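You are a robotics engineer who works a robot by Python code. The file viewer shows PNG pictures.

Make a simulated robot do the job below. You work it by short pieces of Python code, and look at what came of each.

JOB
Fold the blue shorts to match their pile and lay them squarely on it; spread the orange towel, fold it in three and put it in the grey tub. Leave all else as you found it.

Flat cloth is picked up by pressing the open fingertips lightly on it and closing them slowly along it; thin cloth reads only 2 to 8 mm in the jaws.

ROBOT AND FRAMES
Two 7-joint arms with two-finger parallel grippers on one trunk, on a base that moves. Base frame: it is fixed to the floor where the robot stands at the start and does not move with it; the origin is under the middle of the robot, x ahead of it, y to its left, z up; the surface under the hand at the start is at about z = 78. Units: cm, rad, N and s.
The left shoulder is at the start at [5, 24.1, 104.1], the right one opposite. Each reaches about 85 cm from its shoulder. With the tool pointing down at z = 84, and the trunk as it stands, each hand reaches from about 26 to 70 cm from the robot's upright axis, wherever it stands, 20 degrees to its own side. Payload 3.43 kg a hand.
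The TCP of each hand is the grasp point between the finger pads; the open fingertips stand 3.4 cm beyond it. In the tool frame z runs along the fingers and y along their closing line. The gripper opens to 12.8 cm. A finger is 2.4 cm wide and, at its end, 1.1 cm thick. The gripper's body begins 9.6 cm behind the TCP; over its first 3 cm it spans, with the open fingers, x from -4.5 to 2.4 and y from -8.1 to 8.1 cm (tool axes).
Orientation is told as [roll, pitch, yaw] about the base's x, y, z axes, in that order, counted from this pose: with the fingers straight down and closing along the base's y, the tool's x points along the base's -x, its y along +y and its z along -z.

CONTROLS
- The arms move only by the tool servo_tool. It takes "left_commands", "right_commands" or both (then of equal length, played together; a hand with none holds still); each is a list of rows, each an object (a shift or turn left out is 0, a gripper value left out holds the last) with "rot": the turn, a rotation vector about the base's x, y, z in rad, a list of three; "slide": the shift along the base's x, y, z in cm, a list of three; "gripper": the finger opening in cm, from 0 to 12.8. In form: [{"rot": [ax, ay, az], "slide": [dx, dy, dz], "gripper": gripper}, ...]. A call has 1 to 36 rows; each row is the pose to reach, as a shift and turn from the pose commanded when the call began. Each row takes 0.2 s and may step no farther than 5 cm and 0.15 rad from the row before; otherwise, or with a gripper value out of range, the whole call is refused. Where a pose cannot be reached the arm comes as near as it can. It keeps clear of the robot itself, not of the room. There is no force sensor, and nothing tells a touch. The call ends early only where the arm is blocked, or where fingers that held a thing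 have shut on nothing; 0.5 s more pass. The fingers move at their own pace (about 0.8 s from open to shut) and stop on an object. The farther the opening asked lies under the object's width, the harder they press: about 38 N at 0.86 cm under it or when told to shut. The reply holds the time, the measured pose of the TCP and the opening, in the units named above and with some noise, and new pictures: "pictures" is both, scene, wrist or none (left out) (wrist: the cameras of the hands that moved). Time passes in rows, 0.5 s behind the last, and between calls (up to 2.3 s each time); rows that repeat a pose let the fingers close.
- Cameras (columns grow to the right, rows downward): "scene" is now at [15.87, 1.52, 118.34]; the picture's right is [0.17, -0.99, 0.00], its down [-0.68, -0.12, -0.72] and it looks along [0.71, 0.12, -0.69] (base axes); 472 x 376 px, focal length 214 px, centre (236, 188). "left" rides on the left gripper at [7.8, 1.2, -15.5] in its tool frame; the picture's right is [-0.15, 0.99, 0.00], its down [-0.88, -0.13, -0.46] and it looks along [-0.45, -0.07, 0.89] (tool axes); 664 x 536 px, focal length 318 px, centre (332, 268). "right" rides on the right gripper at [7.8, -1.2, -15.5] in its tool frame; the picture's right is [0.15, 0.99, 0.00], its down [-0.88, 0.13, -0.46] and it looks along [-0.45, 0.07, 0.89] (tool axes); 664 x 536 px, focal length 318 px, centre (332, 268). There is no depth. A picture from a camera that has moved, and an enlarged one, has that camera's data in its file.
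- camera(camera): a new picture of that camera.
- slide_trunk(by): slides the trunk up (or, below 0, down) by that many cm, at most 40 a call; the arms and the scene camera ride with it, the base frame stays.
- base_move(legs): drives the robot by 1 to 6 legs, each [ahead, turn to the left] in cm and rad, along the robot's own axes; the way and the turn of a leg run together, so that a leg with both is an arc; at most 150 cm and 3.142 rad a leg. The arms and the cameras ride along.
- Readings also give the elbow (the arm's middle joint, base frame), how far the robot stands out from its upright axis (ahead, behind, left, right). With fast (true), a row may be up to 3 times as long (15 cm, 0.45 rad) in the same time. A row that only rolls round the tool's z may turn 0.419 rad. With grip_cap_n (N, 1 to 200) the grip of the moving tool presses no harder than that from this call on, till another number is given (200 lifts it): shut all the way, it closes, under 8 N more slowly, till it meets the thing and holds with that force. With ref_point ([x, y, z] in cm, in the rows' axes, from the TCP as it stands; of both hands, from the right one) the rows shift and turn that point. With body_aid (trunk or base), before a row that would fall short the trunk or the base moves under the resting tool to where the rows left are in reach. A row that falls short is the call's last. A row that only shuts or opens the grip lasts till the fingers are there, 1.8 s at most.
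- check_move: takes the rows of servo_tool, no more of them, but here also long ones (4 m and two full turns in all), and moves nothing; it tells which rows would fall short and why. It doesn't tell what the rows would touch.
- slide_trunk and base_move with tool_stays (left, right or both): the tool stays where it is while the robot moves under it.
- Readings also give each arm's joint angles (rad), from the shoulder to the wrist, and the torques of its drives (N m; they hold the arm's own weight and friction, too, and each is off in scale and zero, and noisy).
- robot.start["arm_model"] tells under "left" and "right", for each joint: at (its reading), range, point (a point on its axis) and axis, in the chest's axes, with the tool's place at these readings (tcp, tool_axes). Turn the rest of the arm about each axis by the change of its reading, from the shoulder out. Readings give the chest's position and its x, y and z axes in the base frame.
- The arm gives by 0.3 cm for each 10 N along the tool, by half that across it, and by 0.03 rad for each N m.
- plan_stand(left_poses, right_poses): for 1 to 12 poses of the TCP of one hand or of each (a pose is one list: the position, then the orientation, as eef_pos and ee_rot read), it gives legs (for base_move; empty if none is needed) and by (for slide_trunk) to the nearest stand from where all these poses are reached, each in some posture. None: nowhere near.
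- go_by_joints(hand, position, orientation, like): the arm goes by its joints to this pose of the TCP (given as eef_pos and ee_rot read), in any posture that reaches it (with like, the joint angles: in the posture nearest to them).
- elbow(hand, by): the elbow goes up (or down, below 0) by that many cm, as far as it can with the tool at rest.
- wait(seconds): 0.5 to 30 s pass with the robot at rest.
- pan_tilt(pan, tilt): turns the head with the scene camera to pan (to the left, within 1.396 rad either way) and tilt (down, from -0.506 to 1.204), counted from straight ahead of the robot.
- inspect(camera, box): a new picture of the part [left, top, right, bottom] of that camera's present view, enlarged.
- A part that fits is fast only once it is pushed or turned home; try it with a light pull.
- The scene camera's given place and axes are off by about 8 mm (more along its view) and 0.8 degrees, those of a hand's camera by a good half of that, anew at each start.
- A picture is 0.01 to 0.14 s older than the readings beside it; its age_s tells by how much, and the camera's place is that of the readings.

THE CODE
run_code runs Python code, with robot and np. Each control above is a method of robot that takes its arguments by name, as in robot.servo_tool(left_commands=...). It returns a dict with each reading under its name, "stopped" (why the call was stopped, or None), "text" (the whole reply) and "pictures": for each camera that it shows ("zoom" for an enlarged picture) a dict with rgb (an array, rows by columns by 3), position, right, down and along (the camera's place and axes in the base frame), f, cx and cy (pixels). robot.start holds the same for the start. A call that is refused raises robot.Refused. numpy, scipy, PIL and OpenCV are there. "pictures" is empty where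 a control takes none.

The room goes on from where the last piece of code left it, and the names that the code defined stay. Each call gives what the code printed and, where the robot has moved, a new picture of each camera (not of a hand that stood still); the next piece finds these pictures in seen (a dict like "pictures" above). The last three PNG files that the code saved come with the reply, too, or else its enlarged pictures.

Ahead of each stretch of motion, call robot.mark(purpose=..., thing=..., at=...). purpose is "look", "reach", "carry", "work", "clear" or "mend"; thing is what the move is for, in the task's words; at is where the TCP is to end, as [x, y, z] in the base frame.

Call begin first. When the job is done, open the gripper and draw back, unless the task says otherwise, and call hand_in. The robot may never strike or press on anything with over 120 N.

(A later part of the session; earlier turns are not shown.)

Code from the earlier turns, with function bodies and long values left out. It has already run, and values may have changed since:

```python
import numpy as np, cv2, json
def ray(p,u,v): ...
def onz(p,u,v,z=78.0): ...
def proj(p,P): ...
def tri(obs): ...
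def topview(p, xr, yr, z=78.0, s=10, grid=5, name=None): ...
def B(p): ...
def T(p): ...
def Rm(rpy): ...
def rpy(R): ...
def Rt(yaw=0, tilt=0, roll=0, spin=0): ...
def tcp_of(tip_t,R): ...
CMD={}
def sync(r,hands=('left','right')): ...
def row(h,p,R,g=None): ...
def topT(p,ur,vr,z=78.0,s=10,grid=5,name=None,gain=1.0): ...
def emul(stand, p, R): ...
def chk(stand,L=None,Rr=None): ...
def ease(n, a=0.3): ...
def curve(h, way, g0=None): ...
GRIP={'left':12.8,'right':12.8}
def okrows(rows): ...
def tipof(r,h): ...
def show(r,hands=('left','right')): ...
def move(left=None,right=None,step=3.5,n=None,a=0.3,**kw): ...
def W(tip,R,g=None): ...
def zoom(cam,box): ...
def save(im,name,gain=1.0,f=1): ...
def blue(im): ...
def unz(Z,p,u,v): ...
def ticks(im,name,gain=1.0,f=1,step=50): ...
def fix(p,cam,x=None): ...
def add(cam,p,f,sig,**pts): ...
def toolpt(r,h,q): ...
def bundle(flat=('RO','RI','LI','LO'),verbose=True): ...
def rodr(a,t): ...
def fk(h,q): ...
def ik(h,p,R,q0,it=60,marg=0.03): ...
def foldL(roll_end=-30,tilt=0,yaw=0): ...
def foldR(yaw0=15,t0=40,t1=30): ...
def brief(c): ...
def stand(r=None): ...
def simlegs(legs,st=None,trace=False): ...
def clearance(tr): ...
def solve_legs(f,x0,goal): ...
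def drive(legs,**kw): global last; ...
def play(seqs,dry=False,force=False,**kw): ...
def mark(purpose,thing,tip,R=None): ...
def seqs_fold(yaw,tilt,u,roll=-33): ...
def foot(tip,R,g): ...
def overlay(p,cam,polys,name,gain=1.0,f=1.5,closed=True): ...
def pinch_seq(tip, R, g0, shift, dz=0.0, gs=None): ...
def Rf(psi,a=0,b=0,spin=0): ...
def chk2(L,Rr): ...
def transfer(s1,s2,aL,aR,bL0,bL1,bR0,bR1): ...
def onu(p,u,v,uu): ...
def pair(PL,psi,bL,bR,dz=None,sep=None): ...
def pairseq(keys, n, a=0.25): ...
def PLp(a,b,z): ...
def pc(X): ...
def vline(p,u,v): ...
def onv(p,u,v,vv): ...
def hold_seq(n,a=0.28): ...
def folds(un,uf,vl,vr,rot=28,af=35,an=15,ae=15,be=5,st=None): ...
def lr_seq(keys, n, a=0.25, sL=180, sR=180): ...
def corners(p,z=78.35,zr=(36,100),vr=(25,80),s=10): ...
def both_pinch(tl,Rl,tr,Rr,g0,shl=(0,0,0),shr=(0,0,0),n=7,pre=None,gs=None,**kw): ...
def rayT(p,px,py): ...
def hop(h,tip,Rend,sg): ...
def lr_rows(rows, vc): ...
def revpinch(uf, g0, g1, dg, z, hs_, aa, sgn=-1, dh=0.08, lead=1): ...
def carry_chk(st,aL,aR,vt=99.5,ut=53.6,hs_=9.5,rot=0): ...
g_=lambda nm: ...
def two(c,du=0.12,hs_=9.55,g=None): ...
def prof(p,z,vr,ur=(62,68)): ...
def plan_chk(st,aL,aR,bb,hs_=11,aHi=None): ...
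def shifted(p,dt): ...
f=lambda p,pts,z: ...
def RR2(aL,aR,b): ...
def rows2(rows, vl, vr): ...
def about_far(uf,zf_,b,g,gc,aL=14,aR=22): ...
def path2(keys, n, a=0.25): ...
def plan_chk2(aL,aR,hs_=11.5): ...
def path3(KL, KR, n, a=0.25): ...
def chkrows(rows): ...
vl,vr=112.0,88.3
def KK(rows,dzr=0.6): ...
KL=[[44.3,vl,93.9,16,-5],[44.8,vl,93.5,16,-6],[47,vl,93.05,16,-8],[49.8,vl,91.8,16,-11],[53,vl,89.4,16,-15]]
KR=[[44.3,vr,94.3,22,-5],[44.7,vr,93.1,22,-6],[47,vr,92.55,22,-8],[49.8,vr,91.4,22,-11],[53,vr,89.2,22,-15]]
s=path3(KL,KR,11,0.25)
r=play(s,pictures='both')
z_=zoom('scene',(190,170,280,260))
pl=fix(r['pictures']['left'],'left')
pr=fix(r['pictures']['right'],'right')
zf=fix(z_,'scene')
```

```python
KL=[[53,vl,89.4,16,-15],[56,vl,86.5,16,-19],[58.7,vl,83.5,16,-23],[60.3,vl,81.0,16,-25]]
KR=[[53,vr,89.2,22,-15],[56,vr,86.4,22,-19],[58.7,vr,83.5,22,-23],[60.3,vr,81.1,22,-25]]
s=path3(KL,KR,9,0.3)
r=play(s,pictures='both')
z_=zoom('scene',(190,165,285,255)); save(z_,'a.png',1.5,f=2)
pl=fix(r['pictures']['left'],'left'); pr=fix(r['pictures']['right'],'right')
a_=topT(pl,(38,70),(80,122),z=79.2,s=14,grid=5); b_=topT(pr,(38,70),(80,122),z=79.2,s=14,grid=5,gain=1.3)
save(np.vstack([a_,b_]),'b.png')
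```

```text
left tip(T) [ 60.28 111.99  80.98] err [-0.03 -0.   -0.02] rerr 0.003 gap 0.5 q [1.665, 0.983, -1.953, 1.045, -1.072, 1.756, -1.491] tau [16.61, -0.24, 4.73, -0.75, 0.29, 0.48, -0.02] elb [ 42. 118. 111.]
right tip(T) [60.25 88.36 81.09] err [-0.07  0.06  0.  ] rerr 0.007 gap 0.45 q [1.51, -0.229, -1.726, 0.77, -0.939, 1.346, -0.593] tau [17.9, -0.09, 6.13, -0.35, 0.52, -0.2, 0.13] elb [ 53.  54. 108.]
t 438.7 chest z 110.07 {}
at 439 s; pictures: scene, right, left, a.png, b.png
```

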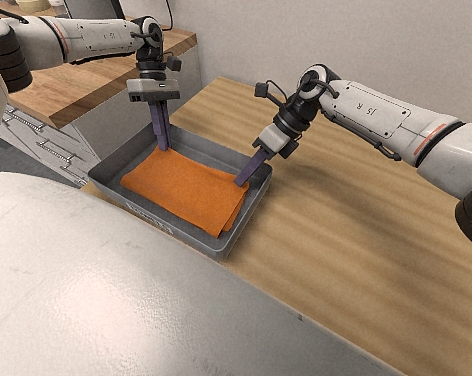

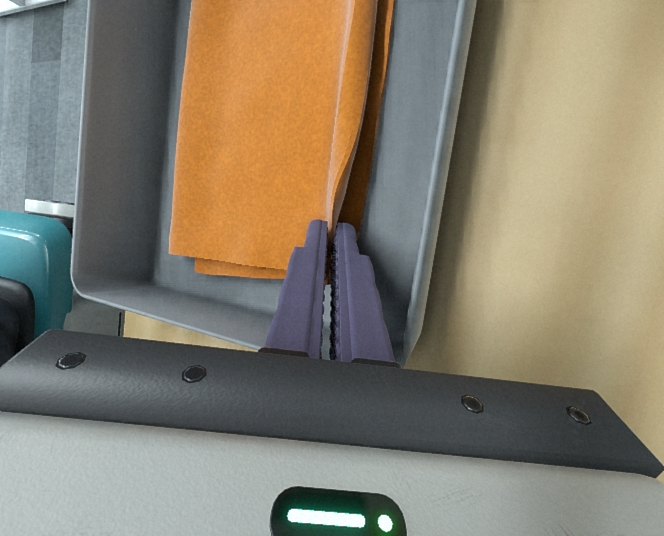

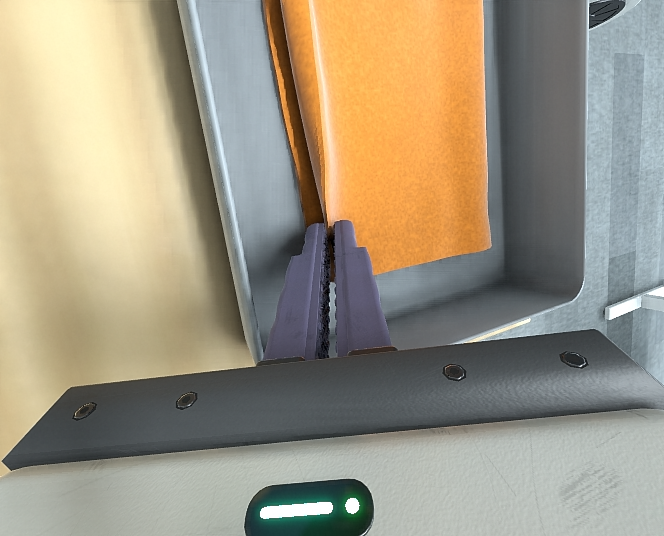

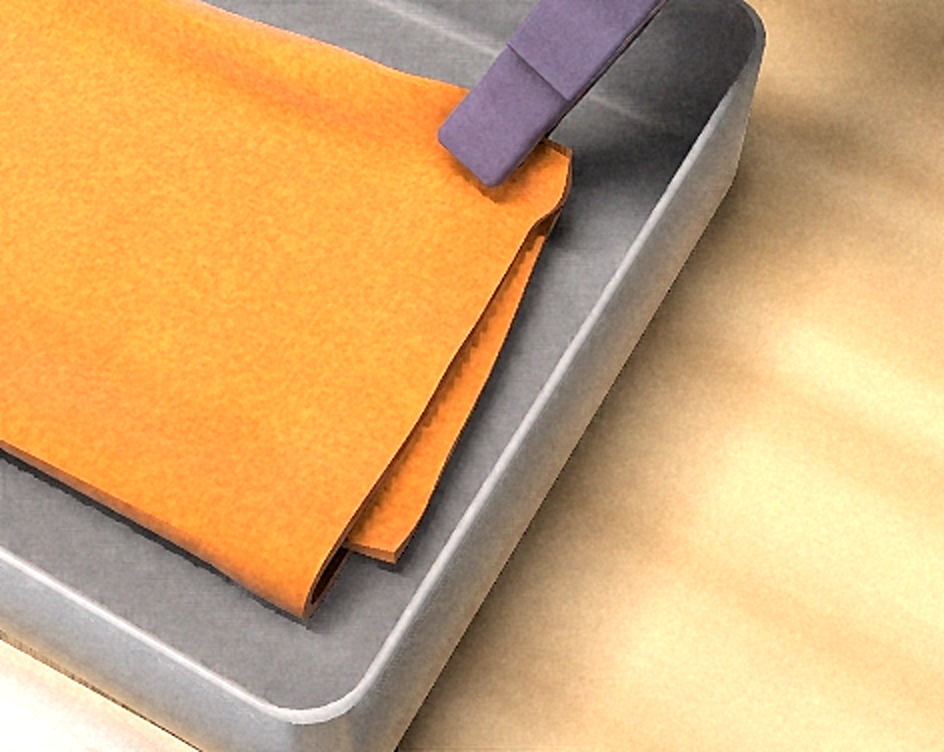

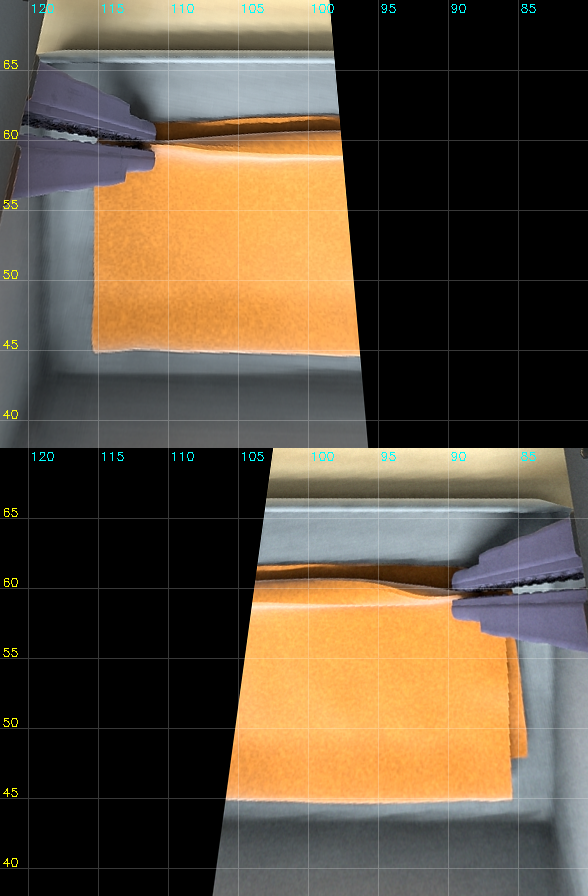

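```python
out={}
for h,v_,aa,sg,z0 in (('left',vl,16,1,81.0),('right',vr,22,-1,81.1)):
    R=Rf(-90*sg,aa,-25*sg,180); t0=np.array([60.3,v_,z0]); ax=-T(R[:,2])
    sh=lambda g: np.array([-0.906,0,0.423])*(g-0.5)/2
    seq=[(tcp_of(t0+sh(0.9),R),R,1.8),(tcp_of(t0+sh(1.8),R),R,2.8),(tcp_of(t0+sh(2.7)+ax*0.2,R),R,2.8),(tcp_of(t0+sh(2.8)+ax*1.0,R),R,2.8),(tcp_of(t0+sh(2.8)+ax*2.4,R),R,2.8)]
    t1=t0+sh(2.8)+ax*2.4; save_=CMD[h],GRIP[h]; CMD[h]=(seq[-1][0],R); GRIP[h]=2.8
    fcv,_=curve(h,[W(t1+ax*2.5+[-0.4,0,1.5],Rf(-90*sg,aa,-22*sg,180),3.2),W([58.5,v_+sg*3,93],Rf(-90*sg,aa+2,-12*sg,180),5.0),W([55,v_+sg*3,99],Rf(-90*sg,aa+4,0,180),6.0)]); CMD[h],GRIP[h]=save_
    tt=np.linspace(0,1,9)[1:]; out[h]=seq+[fcv(x) for x in (0.8*tt+1.4*tt**2-1.2*tt**3)]
print([okrows([row(h,p,R) for p,R,g in out[h]]) for h in out])
mark('clear','orange towel in the grey tub: let go',[55,vl+3,99],Rf(-90,20,0,180))
r=play(out,pictures='both')
z_=zoom('scene',(100,125,280,265)); save(z_,'a.png',1.3,f=2)
pl=fix(r['pictures']['left'],'left'); pr=fix(r['pictures']['right'],'right')
a_=topT(pl,(38,70),(78,122),z=79.2,s=14,grid=5); b_=topT(pr,(38,70),(78,122),z=79.2,s=14,grid=5,gain=1.3)
save(np.vstack([a_,b_]),'b.png')
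```

```text
[True, True]
left tip(T) [ 54.99 114.95  98.99] err [-0.02 -0.04 -0.01] rerr 0.003 gap 5.99 q [2.185, 1.478, -1.78, 1.548, -1.148, 1.923, -1.36] tau [7.79, -5.17, 5.59, -0.26, 0.64, 0.02, -0.08] elb [ 27. 124. 112.]
right tip(T) [54.98 85.29 98.99] err [-0.02  0.01 -0.01] rerr 0.004 gap 6.05 q [2.03, 0.117, -1.637, 1.644, -1.084, 1.08, -0.073] tau [12.95, 1.76, 7.52, -4.89, 0.18, -0.69, -0.04] elb [ 51.  44. 124.]
t 441.8 chest z 110.03 {}
at 442 s; pictures: scene, right, left, a.png, b.png
```

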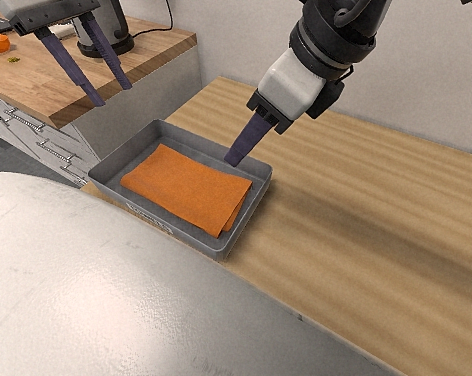

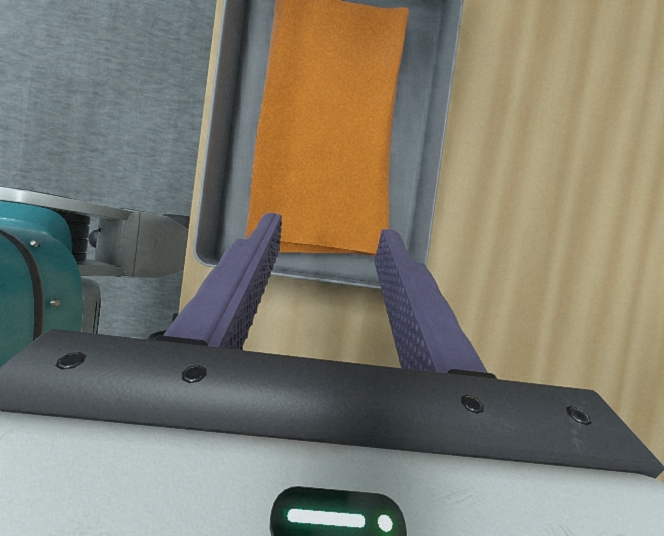

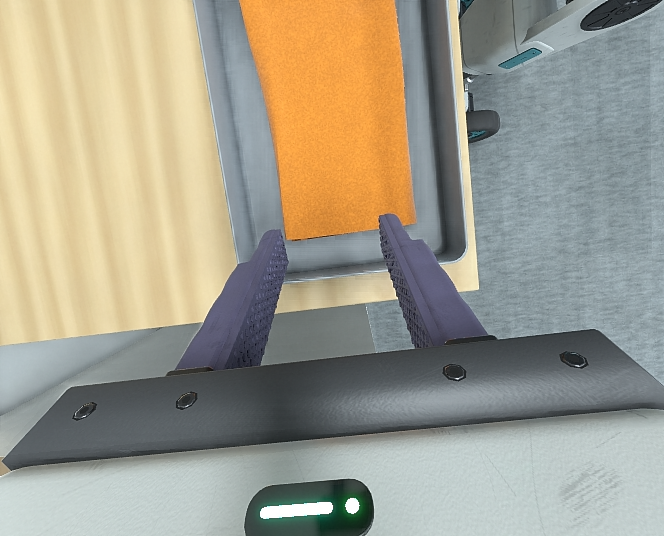

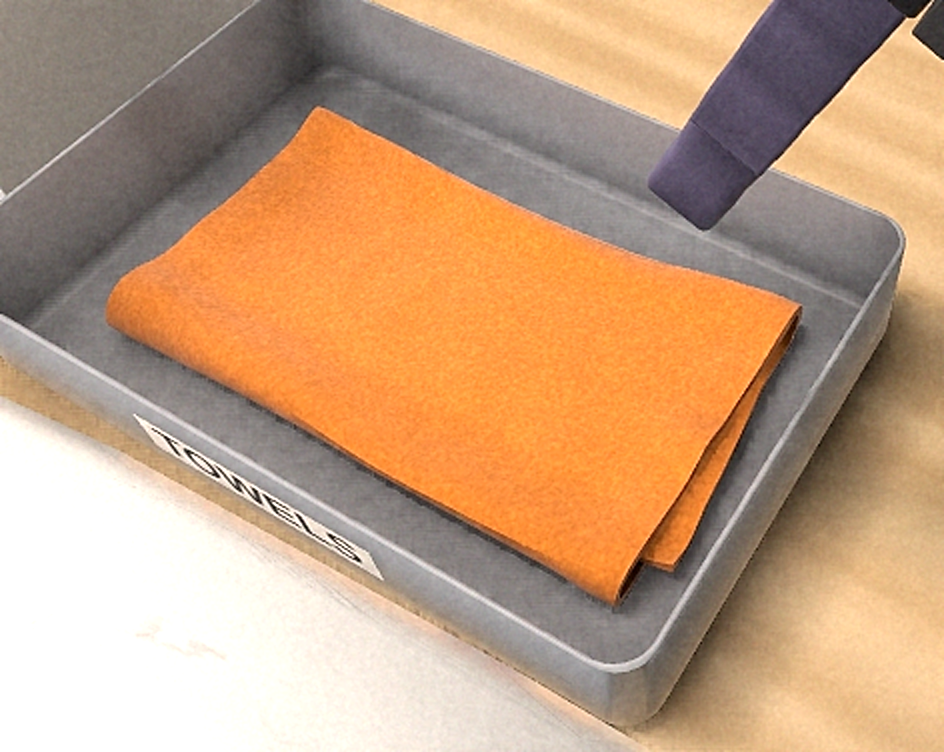

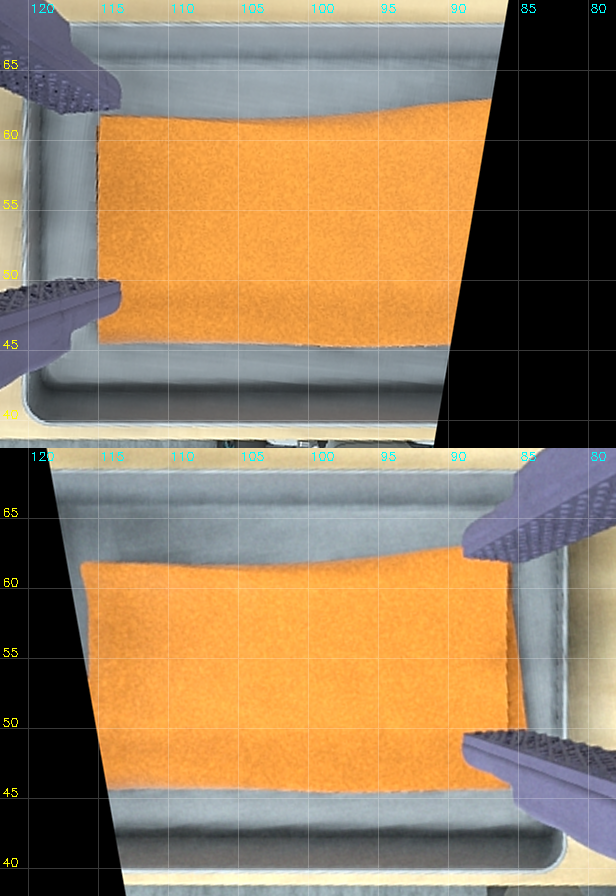

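```python
save(zoom('scene',(205,170,265,245)),'a.png',1.4,f=1.6)
save(zoom('scene',(112,138,182,200)),'b.png',1.3,f=1.6)
save(zoom('left',(275,150,425,260)),'c.png',1.0,f=1.3)
print('near L',f(pl,((415,223),(407,120),(397,5)),79.2),'far L',f(pl,((285,240),(269,110),(241,5)),79.2),'near R',f(pr,((248,235),(260,120),(276,5)),79.2),'far R',f(pr,((387,228),(392,120),(408,9)),79.2))
print('tub rim far/near',f(pl,((195,5),(238,262)),84.7),f(pl,((452,5),(467,245)),84.7),'ends',f(pl,((310,281),(430,265)),84.7),f(pr,((290,279),(360,286)),84.7))
```

```text
near L [[45.7, 114.9], [45.4, 102.9], [45.2, 90.4]] far L [[61.9, 114.8], [61.4, 99.3], [62.8, 87.4]] near R [[45.9, 86.0], [45.6, 100.0], [45.8, 113.8]] far R [[62.8, 89.1], [61.6, 102.5], [61.8, 116.1]]
tub rim far/near [[66.2, 90.4], [66.3, 116.5]] [[41.2, 94.6], [41.7, 117.9]] ends [[58.7, 119.6], [45.7, 119.5]] [[52.0, 81.7], [59.5, 81.9]]
at 442 s; pictures: a.png, b.png, c.png
```

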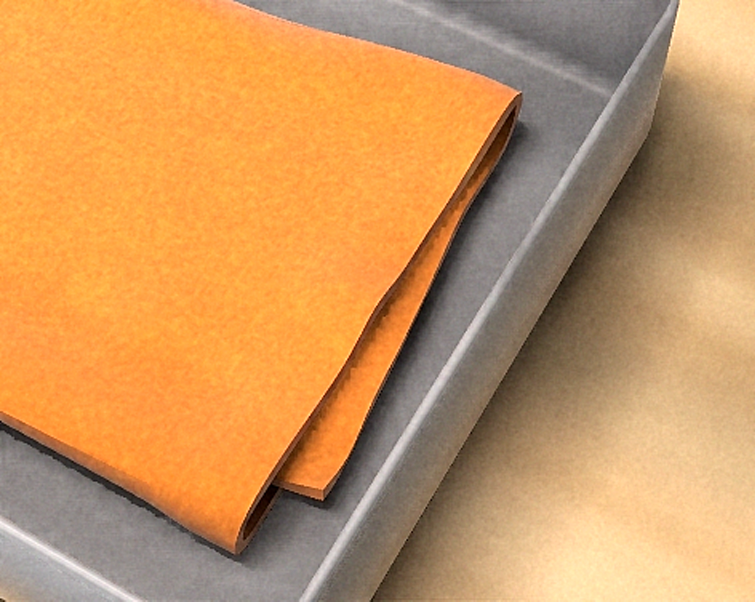

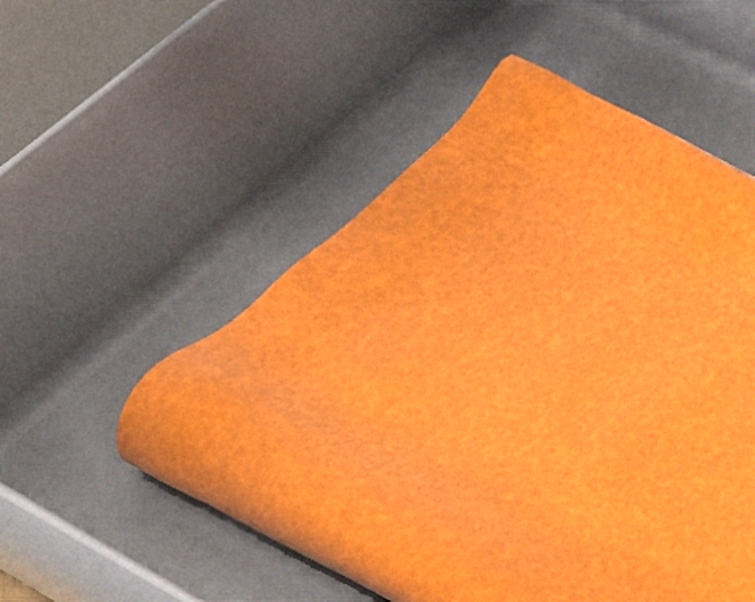

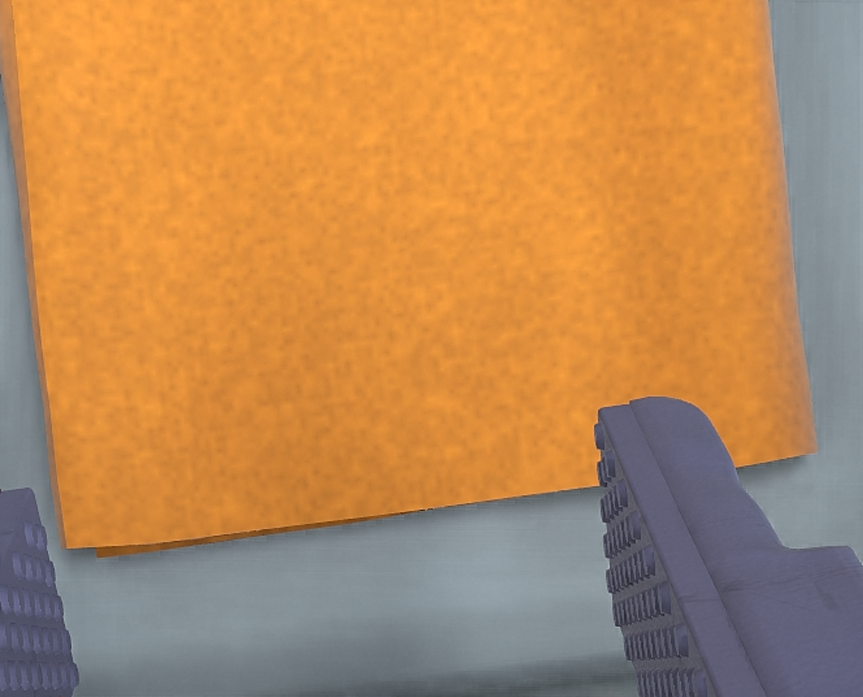

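```python
mark('clear','hands clear of the towel and the tub',[52,92,106],Rf(-90,20,10,180))
r=move(left=[W([53.5,106,104],Rf(-90,20,5,180),8),W([52,92,106],Rf(-90,20,10,180),9)],right=[W([53.5,72,103],Rf(90,24,-5,180),8),W([52,50,106],Rf(90,20,-10,180),9)],n=12,a=0.35,pictures='scene')
save(zoom('scene',(100,125,280,265)),'a.png',1.3,f=1.5)
r2=robot.pan_tilt(pan=-0.85,tilt=0.75)
```

```text
left tip(T) [ 52.01  91.95 105.97] err [ 0.02 -0.04 -0.03] rerr 0.006 gap 8.89 q [2.344, 1.269, -1.642, 2.128, -0.932, 1.611, -0.607] tau [7.46, -3.26, 4.45, -2.94, 0.14, -0.59, -0.04] elb [ 31. 123. 118.]
right tip(T) [ 51.93  50.   106.01] err [-0.07 -0.    0.01] rerr 0.003 gap 9.07 q [2.225, 1.192, -1.501, 2.157, -0.949, 1.585, -0.497] tau [8.5, -3.27, 5.65, -4.75, 0.06, -0.54, 0.06] elb [ 34.  17. 118.]
t 444.8 chest z 109.99 {}
at 447 s; pictures: scene, right, left, a.png
```

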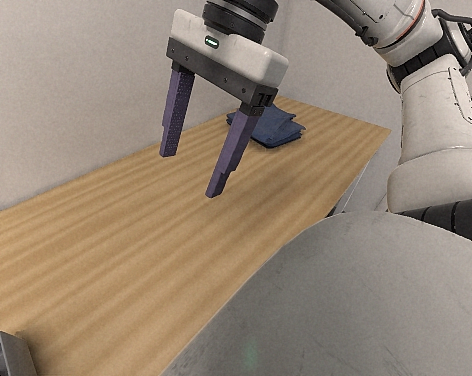

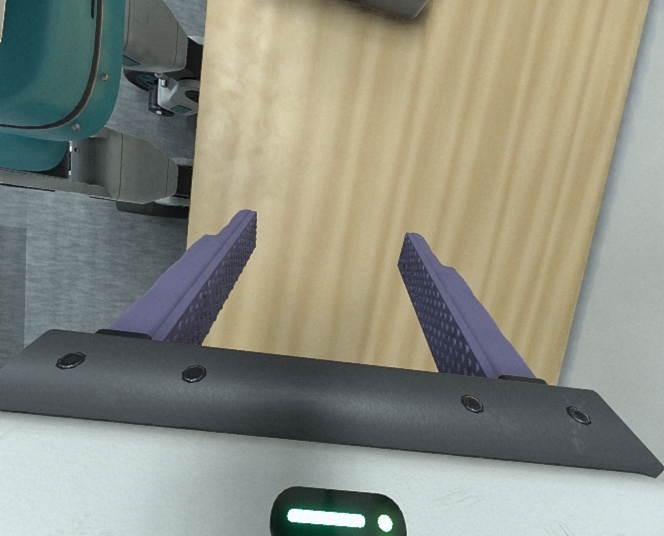

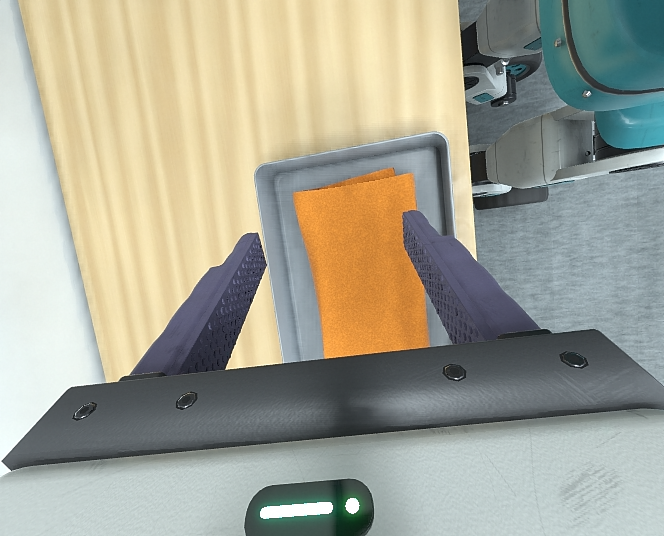

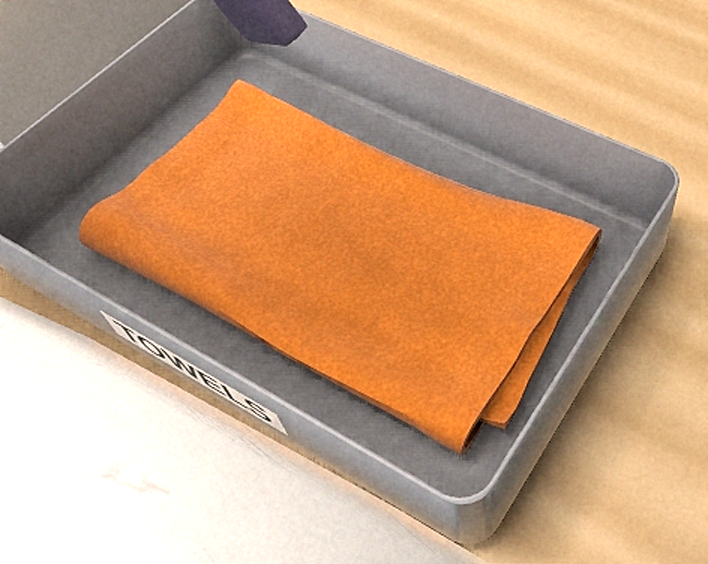

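```python
save(zoom('scene',(220,90,320,165)),'a.png',1.7,f=2)
```

```text
at 447 s; pictures: a.png
```

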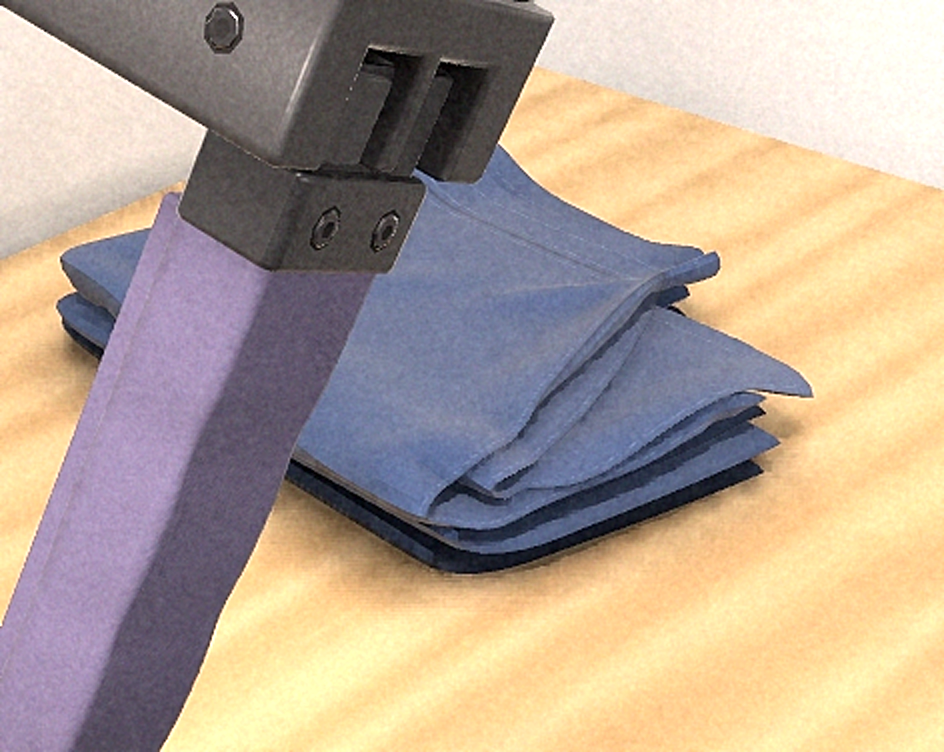

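Request:
hand_in()

```text
Handed in.
```

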